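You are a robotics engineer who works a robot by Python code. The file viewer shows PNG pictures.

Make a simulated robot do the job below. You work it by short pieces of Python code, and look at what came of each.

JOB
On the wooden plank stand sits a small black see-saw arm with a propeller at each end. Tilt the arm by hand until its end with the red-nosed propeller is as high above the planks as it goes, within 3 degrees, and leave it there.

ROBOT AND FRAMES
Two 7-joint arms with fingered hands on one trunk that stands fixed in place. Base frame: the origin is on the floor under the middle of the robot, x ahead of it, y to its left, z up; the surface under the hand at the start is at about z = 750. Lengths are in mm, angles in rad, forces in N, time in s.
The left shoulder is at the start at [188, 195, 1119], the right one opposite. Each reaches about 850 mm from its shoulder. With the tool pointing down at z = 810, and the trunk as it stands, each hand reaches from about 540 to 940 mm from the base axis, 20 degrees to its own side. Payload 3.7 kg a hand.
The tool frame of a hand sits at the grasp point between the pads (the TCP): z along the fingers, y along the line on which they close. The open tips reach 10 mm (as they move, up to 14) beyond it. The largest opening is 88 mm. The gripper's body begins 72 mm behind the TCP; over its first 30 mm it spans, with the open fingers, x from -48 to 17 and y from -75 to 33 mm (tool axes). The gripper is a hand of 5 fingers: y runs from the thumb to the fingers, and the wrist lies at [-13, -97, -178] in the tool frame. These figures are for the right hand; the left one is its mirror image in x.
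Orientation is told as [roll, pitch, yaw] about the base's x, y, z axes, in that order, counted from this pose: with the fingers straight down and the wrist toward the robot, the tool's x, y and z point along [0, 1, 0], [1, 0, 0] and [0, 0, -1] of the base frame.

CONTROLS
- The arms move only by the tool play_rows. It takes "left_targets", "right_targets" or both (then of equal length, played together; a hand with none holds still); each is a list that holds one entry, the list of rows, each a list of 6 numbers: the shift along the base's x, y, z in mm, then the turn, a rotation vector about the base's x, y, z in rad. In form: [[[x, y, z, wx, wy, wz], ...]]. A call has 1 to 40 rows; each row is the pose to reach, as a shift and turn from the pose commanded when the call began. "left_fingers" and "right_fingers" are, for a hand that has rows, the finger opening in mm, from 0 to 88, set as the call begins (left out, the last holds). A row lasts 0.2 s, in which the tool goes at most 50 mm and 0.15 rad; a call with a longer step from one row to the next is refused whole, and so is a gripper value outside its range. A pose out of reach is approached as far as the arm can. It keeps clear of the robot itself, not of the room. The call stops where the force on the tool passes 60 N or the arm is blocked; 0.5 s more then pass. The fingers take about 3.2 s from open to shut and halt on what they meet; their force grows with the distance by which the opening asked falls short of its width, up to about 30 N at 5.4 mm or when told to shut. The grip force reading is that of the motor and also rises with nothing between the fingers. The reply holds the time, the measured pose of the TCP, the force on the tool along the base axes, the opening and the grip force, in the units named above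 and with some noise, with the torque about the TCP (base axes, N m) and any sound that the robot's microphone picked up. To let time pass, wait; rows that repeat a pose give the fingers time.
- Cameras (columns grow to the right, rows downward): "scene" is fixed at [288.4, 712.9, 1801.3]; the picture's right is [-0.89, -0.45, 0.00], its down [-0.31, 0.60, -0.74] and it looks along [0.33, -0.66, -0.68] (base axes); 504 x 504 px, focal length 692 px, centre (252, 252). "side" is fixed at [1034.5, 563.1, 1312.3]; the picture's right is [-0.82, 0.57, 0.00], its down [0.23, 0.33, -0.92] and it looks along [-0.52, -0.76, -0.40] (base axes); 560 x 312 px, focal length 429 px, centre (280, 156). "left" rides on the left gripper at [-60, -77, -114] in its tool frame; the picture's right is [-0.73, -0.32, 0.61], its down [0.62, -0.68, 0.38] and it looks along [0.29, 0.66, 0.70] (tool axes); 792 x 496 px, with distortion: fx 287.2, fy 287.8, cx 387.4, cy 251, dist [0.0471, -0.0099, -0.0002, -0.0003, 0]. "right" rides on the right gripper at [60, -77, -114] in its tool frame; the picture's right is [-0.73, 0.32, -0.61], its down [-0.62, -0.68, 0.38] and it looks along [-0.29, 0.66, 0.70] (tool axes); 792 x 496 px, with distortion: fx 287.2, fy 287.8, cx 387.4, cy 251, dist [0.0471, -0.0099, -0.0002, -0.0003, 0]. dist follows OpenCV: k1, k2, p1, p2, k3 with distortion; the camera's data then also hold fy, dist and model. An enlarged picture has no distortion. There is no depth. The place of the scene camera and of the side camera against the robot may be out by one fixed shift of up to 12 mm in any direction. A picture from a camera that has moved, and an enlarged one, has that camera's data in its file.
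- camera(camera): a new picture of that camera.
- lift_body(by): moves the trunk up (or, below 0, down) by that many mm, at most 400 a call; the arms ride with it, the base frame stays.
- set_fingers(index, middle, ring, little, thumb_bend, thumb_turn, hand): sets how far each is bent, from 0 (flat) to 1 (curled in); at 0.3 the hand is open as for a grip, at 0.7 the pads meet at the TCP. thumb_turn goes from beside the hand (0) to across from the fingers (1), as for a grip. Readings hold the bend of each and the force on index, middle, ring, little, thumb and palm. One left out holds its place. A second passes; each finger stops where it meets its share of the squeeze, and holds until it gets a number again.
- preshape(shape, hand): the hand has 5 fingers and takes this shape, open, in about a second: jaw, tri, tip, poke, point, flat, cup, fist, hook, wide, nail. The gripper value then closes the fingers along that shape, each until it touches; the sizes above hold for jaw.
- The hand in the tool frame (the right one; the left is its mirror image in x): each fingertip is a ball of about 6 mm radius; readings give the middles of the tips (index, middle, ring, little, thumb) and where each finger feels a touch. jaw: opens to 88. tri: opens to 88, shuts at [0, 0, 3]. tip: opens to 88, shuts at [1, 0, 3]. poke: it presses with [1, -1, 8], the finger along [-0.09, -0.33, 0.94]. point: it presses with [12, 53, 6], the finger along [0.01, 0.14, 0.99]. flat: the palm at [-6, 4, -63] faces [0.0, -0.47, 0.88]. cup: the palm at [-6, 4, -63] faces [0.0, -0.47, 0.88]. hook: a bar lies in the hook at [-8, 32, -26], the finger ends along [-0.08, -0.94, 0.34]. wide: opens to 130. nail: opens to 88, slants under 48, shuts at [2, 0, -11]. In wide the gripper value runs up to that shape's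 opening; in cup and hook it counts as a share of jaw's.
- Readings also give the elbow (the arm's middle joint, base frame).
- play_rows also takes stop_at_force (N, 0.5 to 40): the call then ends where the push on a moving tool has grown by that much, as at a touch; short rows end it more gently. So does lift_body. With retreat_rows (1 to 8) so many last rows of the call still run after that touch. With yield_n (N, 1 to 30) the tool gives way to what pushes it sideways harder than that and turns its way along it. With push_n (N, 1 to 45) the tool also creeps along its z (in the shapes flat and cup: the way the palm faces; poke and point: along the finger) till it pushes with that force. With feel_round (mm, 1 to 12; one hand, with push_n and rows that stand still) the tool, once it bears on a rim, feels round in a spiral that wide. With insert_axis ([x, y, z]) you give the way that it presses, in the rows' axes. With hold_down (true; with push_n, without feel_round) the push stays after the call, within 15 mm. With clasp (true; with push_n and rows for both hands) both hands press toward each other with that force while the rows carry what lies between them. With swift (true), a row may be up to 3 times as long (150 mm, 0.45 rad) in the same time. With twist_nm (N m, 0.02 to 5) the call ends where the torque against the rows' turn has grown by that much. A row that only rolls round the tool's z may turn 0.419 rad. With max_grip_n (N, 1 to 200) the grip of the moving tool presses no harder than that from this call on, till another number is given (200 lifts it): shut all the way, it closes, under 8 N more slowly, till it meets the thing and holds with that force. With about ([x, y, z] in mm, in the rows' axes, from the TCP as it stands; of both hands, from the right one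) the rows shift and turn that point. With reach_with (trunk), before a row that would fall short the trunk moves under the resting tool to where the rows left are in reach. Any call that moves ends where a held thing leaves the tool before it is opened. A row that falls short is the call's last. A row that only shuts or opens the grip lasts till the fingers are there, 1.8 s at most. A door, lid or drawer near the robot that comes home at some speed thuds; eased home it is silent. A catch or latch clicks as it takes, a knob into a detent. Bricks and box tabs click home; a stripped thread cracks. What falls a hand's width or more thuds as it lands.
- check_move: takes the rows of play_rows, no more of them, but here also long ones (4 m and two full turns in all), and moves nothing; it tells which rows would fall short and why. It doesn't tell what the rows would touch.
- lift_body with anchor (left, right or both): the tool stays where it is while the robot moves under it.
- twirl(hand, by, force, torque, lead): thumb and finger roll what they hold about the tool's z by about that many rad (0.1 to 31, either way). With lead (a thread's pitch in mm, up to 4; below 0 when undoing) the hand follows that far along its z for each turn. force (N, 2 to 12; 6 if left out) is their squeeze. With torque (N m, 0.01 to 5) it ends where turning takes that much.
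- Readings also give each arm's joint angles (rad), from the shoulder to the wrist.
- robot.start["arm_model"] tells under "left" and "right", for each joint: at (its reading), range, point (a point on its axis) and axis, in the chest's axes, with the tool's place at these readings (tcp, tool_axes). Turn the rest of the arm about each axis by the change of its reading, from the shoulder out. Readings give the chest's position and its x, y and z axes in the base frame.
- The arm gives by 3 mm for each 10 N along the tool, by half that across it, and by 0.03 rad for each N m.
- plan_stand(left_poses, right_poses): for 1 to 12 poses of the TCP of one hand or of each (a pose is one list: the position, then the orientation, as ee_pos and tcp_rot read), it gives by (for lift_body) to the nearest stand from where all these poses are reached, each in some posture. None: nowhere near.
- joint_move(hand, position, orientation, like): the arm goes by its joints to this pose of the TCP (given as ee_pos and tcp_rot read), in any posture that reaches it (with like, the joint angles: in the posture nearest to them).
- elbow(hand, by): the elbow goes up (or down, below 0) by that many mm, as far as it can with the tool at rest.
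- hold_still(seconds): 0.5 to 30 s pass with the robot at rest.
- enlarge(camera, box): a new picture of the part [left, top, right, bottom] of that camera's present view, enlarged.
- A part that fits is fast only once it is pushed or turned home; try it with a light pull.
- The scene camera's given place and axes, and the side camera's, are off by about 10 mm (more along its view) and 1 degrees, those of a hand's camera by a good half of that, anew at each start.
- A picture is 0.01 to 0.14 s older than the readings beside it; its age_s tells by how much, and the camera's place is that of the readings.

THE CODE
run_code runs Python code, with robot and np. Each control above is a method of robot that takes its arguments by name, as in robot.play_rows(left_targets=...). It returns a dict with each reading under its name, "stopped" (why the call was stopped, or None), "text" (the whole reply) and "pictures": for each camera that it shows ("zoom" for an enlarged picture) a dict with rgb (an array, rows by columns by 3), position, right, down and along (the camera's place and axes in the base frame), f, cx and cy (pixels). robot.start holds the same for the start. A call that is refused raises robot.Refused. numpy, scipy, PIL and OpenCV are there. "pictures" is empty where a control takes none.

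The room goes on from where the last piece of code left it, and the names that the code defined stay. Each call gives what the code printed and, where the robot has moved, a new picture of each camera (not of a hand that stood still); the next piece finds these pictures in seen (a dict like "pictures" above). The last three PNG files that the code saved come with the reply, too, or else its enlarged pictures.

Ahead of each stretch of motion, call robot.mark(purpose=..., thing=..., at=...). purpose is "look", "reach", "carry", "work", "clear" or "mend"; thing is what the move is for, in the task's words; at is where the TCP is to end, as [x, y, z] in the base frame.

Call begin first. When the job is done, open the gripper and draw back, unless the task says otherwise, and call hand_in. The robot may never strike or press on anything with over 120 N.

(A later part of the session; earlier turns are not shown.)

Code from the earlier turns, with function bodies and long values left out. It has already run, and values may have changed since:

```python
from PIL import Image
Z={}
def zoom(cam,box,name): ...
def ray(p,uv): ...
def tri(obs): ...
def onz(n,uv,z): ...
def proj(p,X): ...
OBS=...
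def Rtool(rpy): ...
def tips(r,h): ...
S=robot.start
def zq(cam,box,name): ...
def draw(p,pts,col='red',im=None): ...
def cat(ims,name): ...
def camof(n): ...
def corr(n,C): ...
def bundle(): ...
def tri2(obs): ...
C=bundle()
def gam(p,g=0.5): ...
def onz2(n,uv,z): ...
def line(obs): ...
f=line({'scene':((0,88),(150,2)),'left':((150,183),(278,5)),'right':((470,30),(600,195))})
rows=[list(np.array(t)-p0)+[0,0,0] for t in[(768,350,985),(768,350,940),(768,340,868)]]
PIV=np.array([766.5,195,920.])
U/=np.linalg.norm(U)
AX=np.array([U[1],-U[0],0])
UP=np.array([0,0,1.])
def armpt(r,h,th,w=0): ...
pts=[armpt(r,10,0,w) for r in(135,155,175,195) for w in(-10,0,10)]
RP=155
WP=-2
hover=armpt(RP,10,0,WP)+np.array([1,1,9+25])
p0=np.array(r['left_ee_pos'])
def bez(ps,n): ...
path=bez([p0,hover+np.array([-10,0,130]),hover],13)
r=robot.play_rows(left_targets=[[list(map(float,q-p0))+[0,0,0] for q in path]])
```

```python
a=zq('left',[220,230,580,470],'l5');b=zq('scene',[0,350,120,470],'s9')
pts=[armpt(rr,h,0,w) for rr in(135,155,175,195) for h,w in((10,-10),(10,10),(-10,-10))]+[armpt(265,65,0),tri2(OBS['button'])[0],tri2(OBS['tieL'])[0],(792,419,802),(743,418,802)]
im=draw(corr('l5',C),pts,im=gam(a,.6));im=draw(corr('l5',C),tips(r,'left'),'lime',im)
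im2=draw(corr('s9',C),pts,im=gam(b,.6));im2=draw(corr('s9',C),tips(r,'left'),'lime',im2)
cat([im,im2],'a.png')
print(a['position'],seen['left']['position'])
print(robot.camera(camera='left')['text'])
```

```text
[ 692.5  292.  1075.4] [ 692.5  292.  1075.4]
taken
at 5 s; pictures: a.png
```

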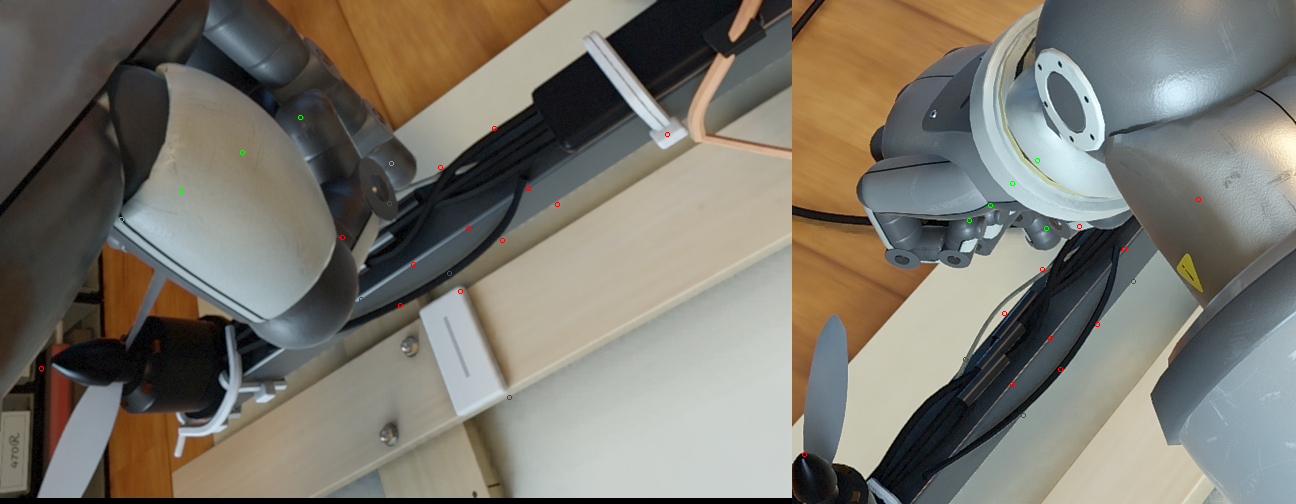

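```python
f=line({'l5':((365,288),(560,157)),'s9':((962-792,447),(1105-792,271))});print('near top edge',f(350))
tip0=tips(r,'left')[0]
def ball(th): return armpt(154-6*th,14,th,0.8)
ths=np.radians(np.r_[np.arange(0,18.1,1.8),19.3,np.arange(20.2,29.1,0.55)])
first=ball(0)
path=[tip0+(first-tip0)*s for s in np.linspace(0,1,7)[1:-1]]+[ball(t) for t in ths]
print(len(path))
off=np.array(r['left_ee_pos'])-tip0
robot.mark(purpose='work',thing='black see-saw arm',at=[float(v) for v in ball(np.radians(25))+off])
r=robot.play_rows(left_targets=[[list(map(float,q-tip0))+[0,0,0] for q in path]],stop_at_force=4);print(r['text'])
t=tips(r,'left')[0];print(t,np.degrees(np.arctan2(-(t-PIV)[2],(t-PIV)@U)+np.arctan2(14,152)))
```

```text
near top edge [770.2 910.5]
34
time: 9.3
left_ee_pos: [766.7, 344.0, 884.9]
left_tcp_rot: [0.001, -0.001, -0.002]
left_wrist_force: [-0.6, 0.9, 1.3]
left_wrist_torque: [0.0, -0.02, 0.02]
left_finger_gap: 0.3
left_grasp_force: 0.2
left_shape: poke
left_bend: [0.71, 0.93, 0.95, 0.96, 1.0, 1.0]
left_finger forces: [1.7, 0.0, 0.1, 0.0, 0.0, 0.0]
left_fingertips: [[-1.9, 1.4, 3.7], [8.4, -3.1, -39.6], [20.7, -5.8, -45.5], [31.1, -7.4, -51.9], [-5.9, -2.8, -34.8]]
left_touch: [[-4.0, 3.8, 8.7], -, -, -, -]
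left_joint angles: [1.408, 0.892, -0.737, 1.484, 0.909, -1.211, 0.386]
left_elbow: [381.1, 442.1, 1001.3]
right_ee_pos: [547.0, -233.6, 1174.6]
right_tcp_rot: [-0.002, -0.001, -0.001]
right_wrist_force: [0.2, -0.1, -0.8]
right_wrist_torque: [-0.01, 0.0, -0.05]
right_finger_gap: 87.6
right_grasp_force: 0.1
right_shape: jaw
right_bend: [0.3, 0.3, 0.3, 0.3, 0.3, 0.97]
right_finger forces: [0.1, 0.0, 0.0, 0.0, 0.0, 0.0]
right_fingertips: [[4.9, 48.7, 2.6], [-9.2, 50.3, 3.1], [-22.9, 49.9, -0.6], [-36.1, 47.7, -15.8], [0.0, -50.0, 0.9]]
right_joint angles: [2.068, 0.995, -0.703, 2.162, -1.686, 2.009, -2.145]
right_elbow: [387.6, -461.5, 1146.0]
left joints allow a turn about the tool's z of: [1.571, -2.269]
trunk travel left (down, up): [-144.0, 271.0]
chest position: [169.9, -0.6, 1129.4]
chest axes: [[0.8844, 0.0, -0.4667], [0.0, 1.0, 0.0], [0.4667, 0.0, 0.8844]]
stopped in row 21 (left hand): the force on the tool changed by as much as was asked; the commanded pose now lies on the row's line, as far along as the tool got
[768.1 342.1 881.2] 20.038070126935114
at 9 s; pictures: scene, left, side
```

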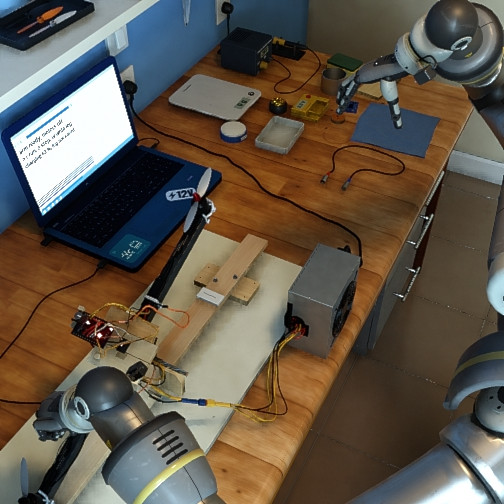

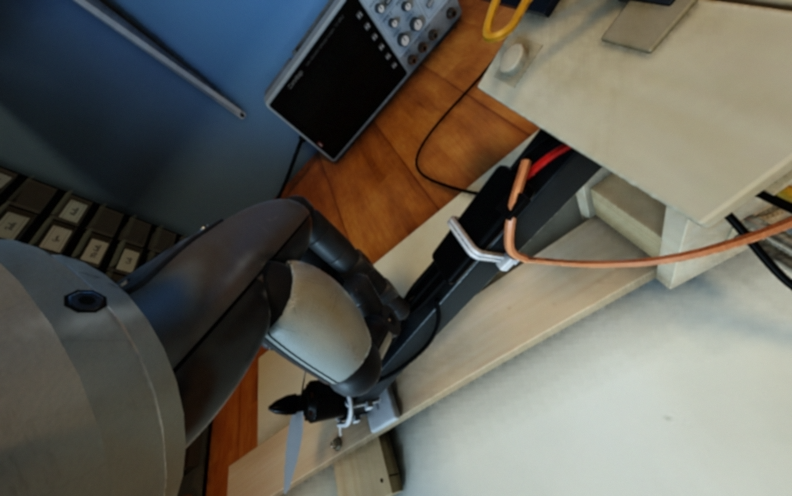

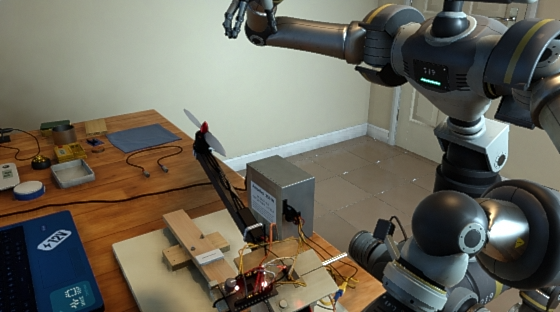

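```python
a=zq('left',[280,340,440,470],'l6');b=zq('scene',[0,420,84,504],'s10')
cat([gam(a,.6),gam(b,.6)],'a.png')
def redview(name='b.png'):
    a=zq('scene',[160,150,244,234],'s11');b=zq('side',[150,100,270,167],'d3')
    pts=[armpt(-265,65,np.radians(t)) for t in(16,18,20,22,24,26)]
    cat([draw(corr('s11',C),pts,'lime'),draw(corr('d3',C),pts,'lime')],name)
redview()
a=zq('left',[330,230,560,400],'l7');gam(a,.6).save('c.png')
```

```text
at 9 s; pictures: a.png, b.png, c.png
```

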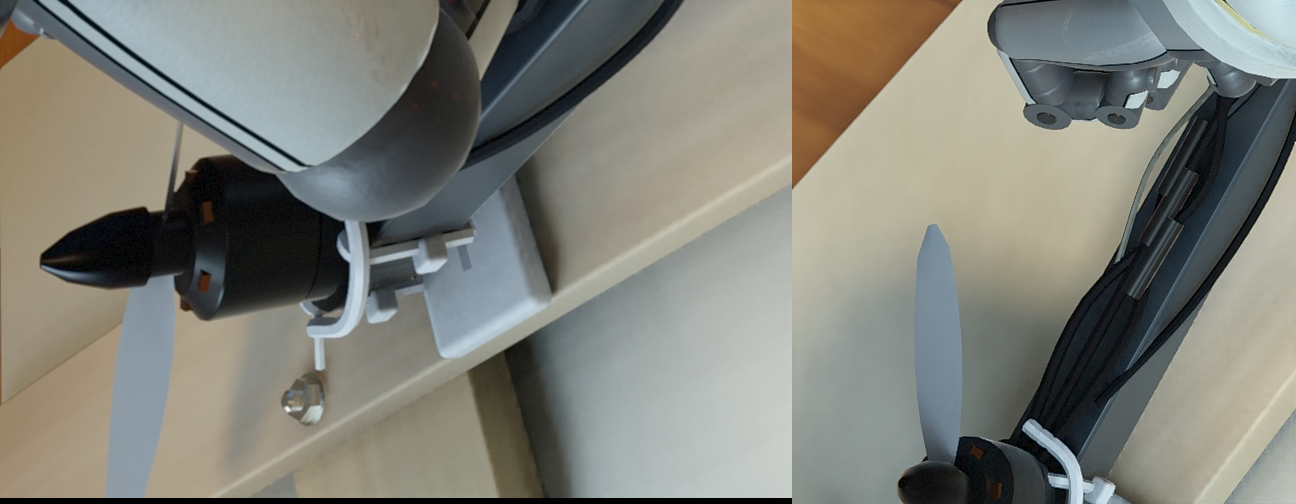

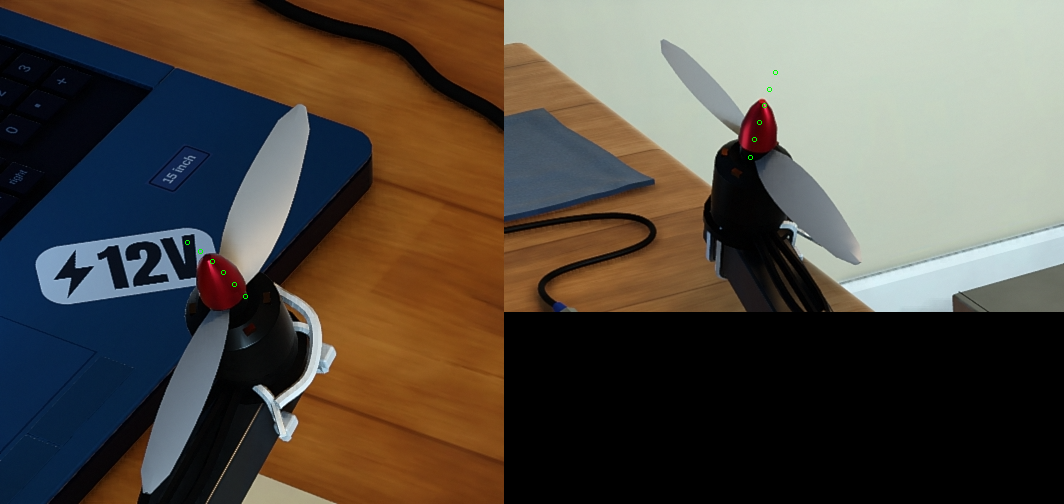

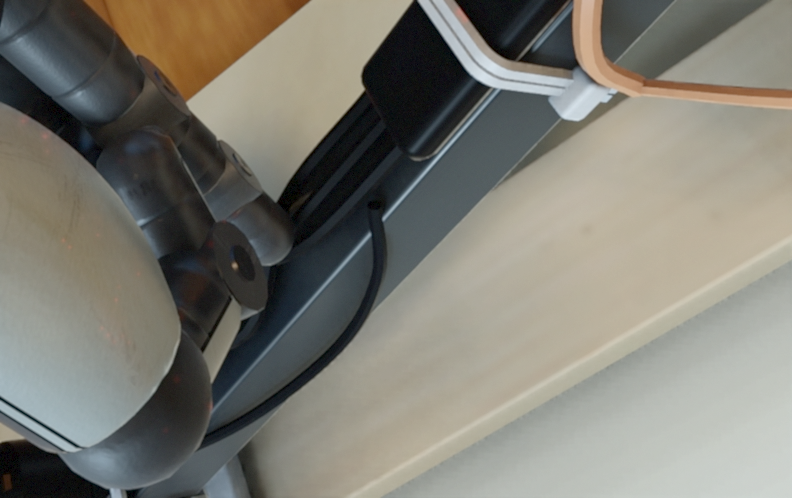

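```python
def onx2(n,uv,x):
    o,d=ray(corr(n,C),uv);return o+d*(x-o[0])/d[0]
print('red',tri2({'s11':(209,256),'d3':(764-504,100)}))
print('pad near-in corner',tri2({'l6':(536,308),'l5':(501,392),'l4':(410,366)}))
print('pad near-out corner',tri2({'l6':(444,357),'l5':(458,415),'l4':(381,390)}))
print('tie head',tri2({'l6':(432,254),'s10':(1100-792,490)}))
for x in(758,760,762,764):
    print(x,'tie1 bottom',onx2('l6',(475,235),x),'tie2 bottom',onx2('l6',(425,285),x),'bar bottom',onx2('l6',(470,222),x),onx2('l6',(570,113),x))
a=zq('left',[340,385,410,440],'l8');gam(a,.7).save('a.png')
a=zq('right',[0,0,340,300],'r3');gam(a,.8).save('b.png')
```

```text
red (array([ 763.1,  -25.3, 1082. ]), [0.1, 0.1])
pad near-in corner (array([747.1, 422.3, 798. ]), [0.2, 0.1, 0.3])
pad near-out corner (array([748.1, 447.2, 796.4]), [1.1, 0.5, 1.5])
tie head (array([759. , 428. , 817.6]), [0.6, 0.6])
758 tie1 bottom [758.  417.1 818.1] tie2 bottom [758.  437.4 810.4] bar bottom [758.  412.5 824.9] [758.  376.4 840.4]
760 tie1 bottom [760.  421.  812.6] tie2 bottom [760.  442.  804.6] bar bottom [760.  416.3 819.5] [760.  379.1 835.5]
762 tie1 bottom [762. 425. 807.] tie2 bottom [762.  446.5 798.8] bar bottom [762.  420.2 814.2] [762.  381.9 830.6]
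764 tie1 bottom [764.  428.9 801.5] tie2 bottom [764.  451.1 793.1] bar bottom [764.  424.  808.8] [764.  384.6 825.7]
at 9 s; pictures: a.png, b.png
```

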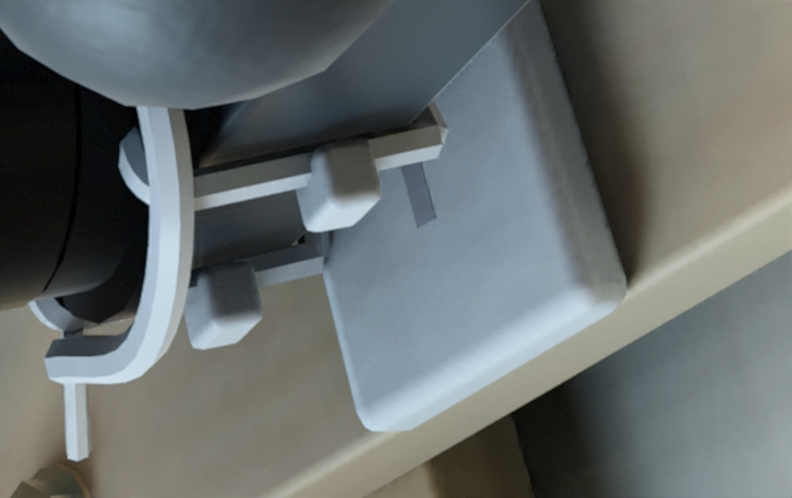

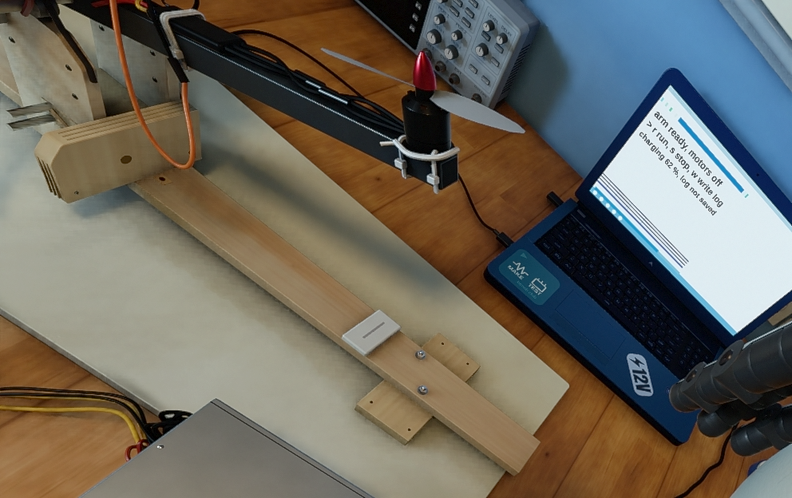

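```python
p0=np.array(r['left_ee_pos']);end=np.array([620,330,1085.])
robot.mark(purpose='clear',thing='black see-saw arm',at=[float(v) for v in end])
path=bez([p0,p0+np.array([0,15,150]),end],11)
r=robot.play_rows(left_targets=[[list(map(float,q-p0))+[0,0,0] for q in path]]);print(r['text'])
redview('b.png')
```

```text
time: 11.9
left_ee_pos: [620.6, 329.5, 1085.9]
left_tcp_rot: [0.003, -0.001, -0.002]
left_wrist_force: [-0.3, 0.1, -0.5]
left_wrist_torque: [-0.02, -0.02, -0.01]
left_finger_gap: 0.3
left_grasp_force: 0.1
left_shape: poke
left_bend: [0.71, 0.93, 0.95, 0.96, 1.0, 1.0]
left_finger forces: [0.0, 0.0, 0.0, 0.1, 0.0, 0.0]
left_fingertips: [[-2.2, -0.2, 3.1], [8.4, -3.1, -39.6], [20.7, -5.8, -45.5], [31.1, -7.4, -51.9], [-5.9, -2.8, -34.8]]
left_joint angles: [1.595, 1.164, -0.527, 2.009, 1.23, -1.698, 0.611]
left_elbow: [329.3, 496.0, 1080.5]
right_ee_pos: [547.1, -233.6, 1174.5]
right_tcp_rot: [-0.002, -0.001, -0.001]
right_wrist_force: [-0.2, -0.5, -0.2]
right_wrist_torque: [-0.01, -0.01, 0.02]
right_finger_gap: 87.6
right_grasp_force: 0.1
right_shape: jaw
right_bend: [0.3, 0.3, 0.3, 0.3, 0.3, 0.97]
right_finger forces: [0.0, 0.0, 0.1, 0.0, 0.0, 0.1]
right_fingertips: [[4.9, 48.7, 2.6], [-9.2, 50.3, 3.1], [-22.9, 49.9, -0.6], [-36.1, 47.7, -15.8], [0.0, -50.0, 0.9]]
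right_joint angles: [2.063, 0.995, -0.705, 2.162, -1.689, 2.005, -2.145]
right_elbow: [383.4, -465.2, 1143.9]
left joints allow a turn about the tool's z of: [2.793, -2.618]
trunk travel left (down, up): [-144.0, 271.0]
chest position: [169.6, -0.3, 1129.8]
chest axes: [[0.8855, 0.0, -0.4646], [0.0, 1.0, 0.0], [0.4646, 0.0, 0.8855]]
at 12 s; pictures: scene, left, side, b.png
```

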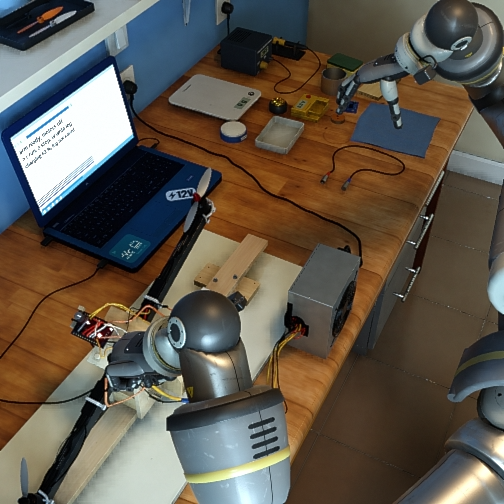

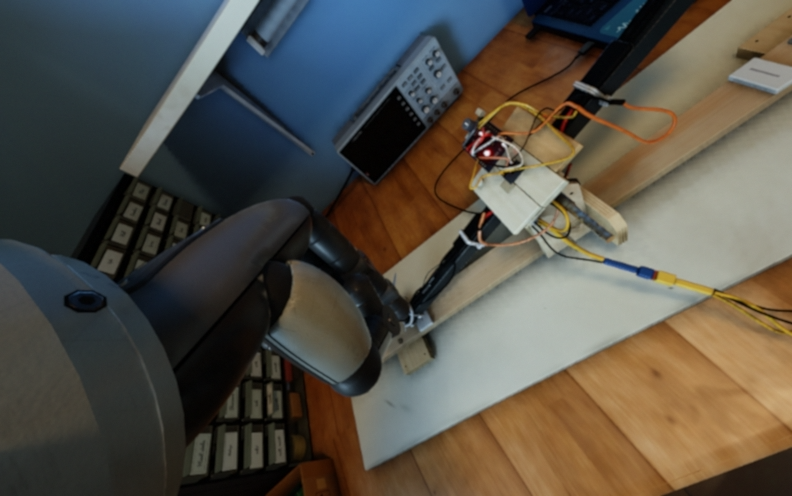

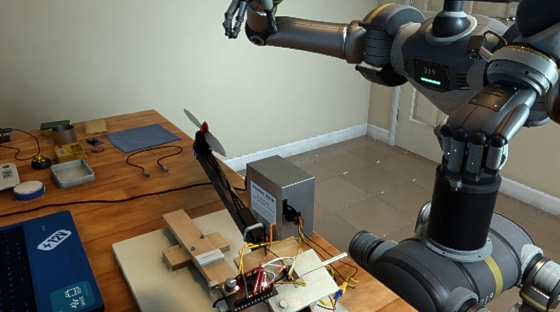

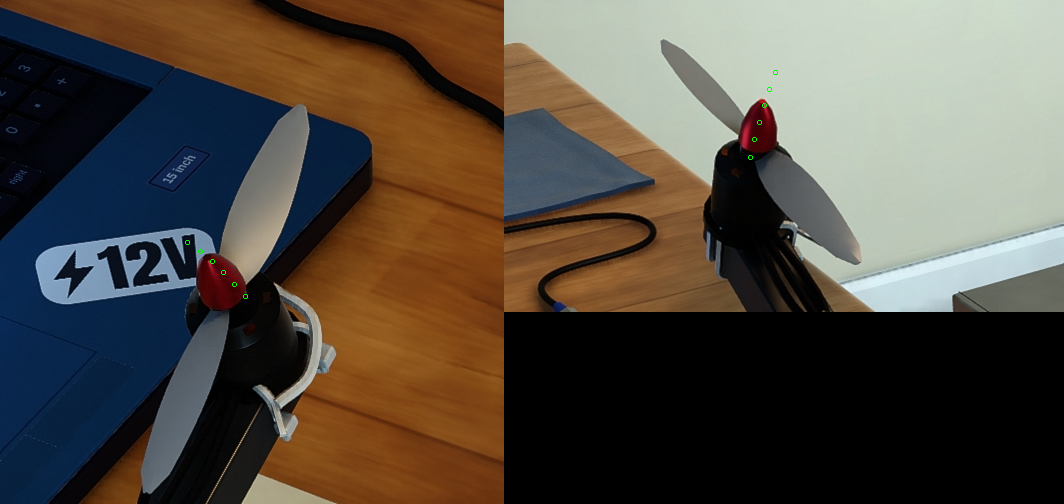

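```python
r=robot.preshape(shape='jaw',hand='left');print(r['left_finger_gap'],r['left_shape'],r['time'])
redview('b.png')
a=zq('scene',[0,50,150,230],'s2');b=zq('left',[375,285,465,365],'l9');cat([Image.fromarray(a['rgb']),gam(b,.7)],'a.png')
```

```text
80.2 jaw 12.8
at 13 s; pictures: scene, left, side, b.png, a.png
```

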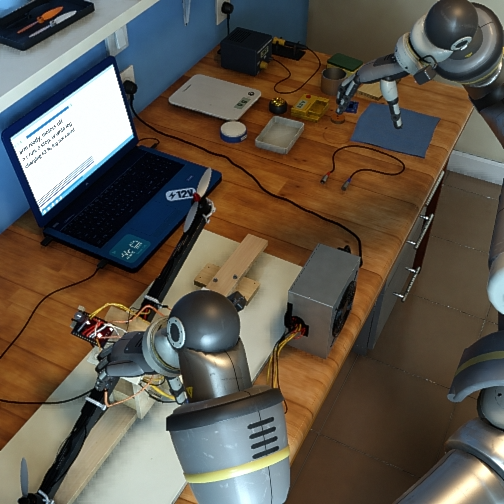

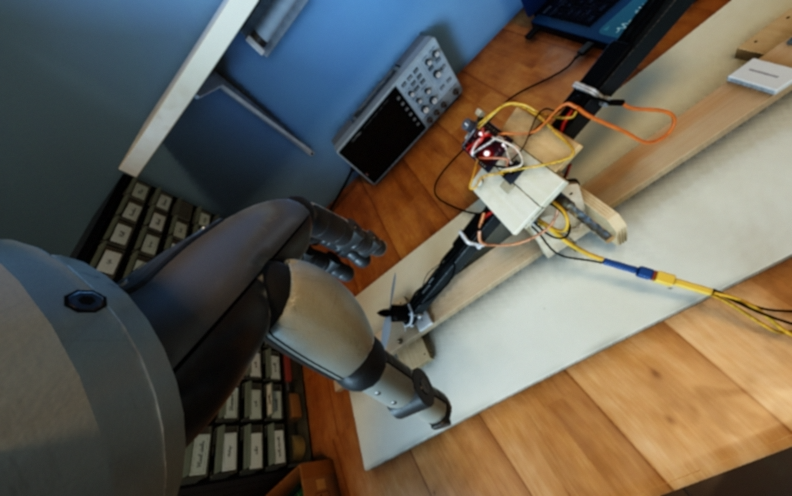

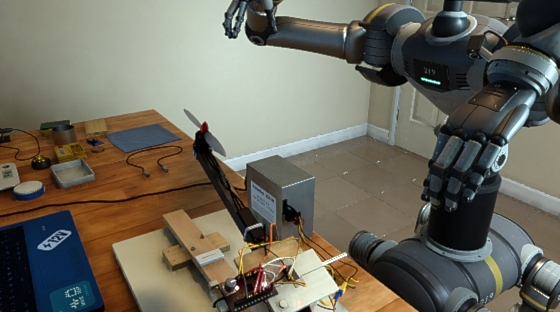

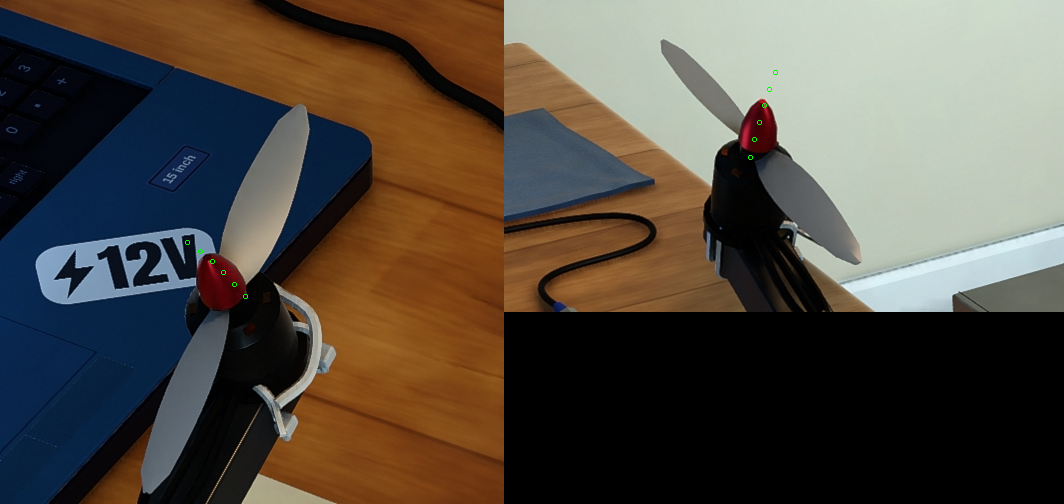

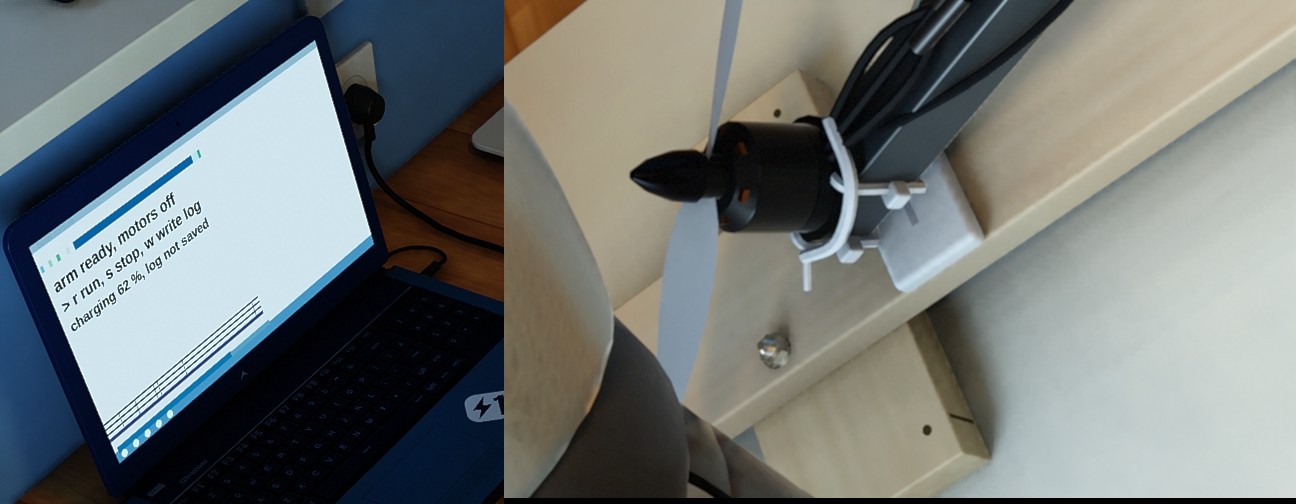

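Request:
hand_in()

```text
Handed in.
```

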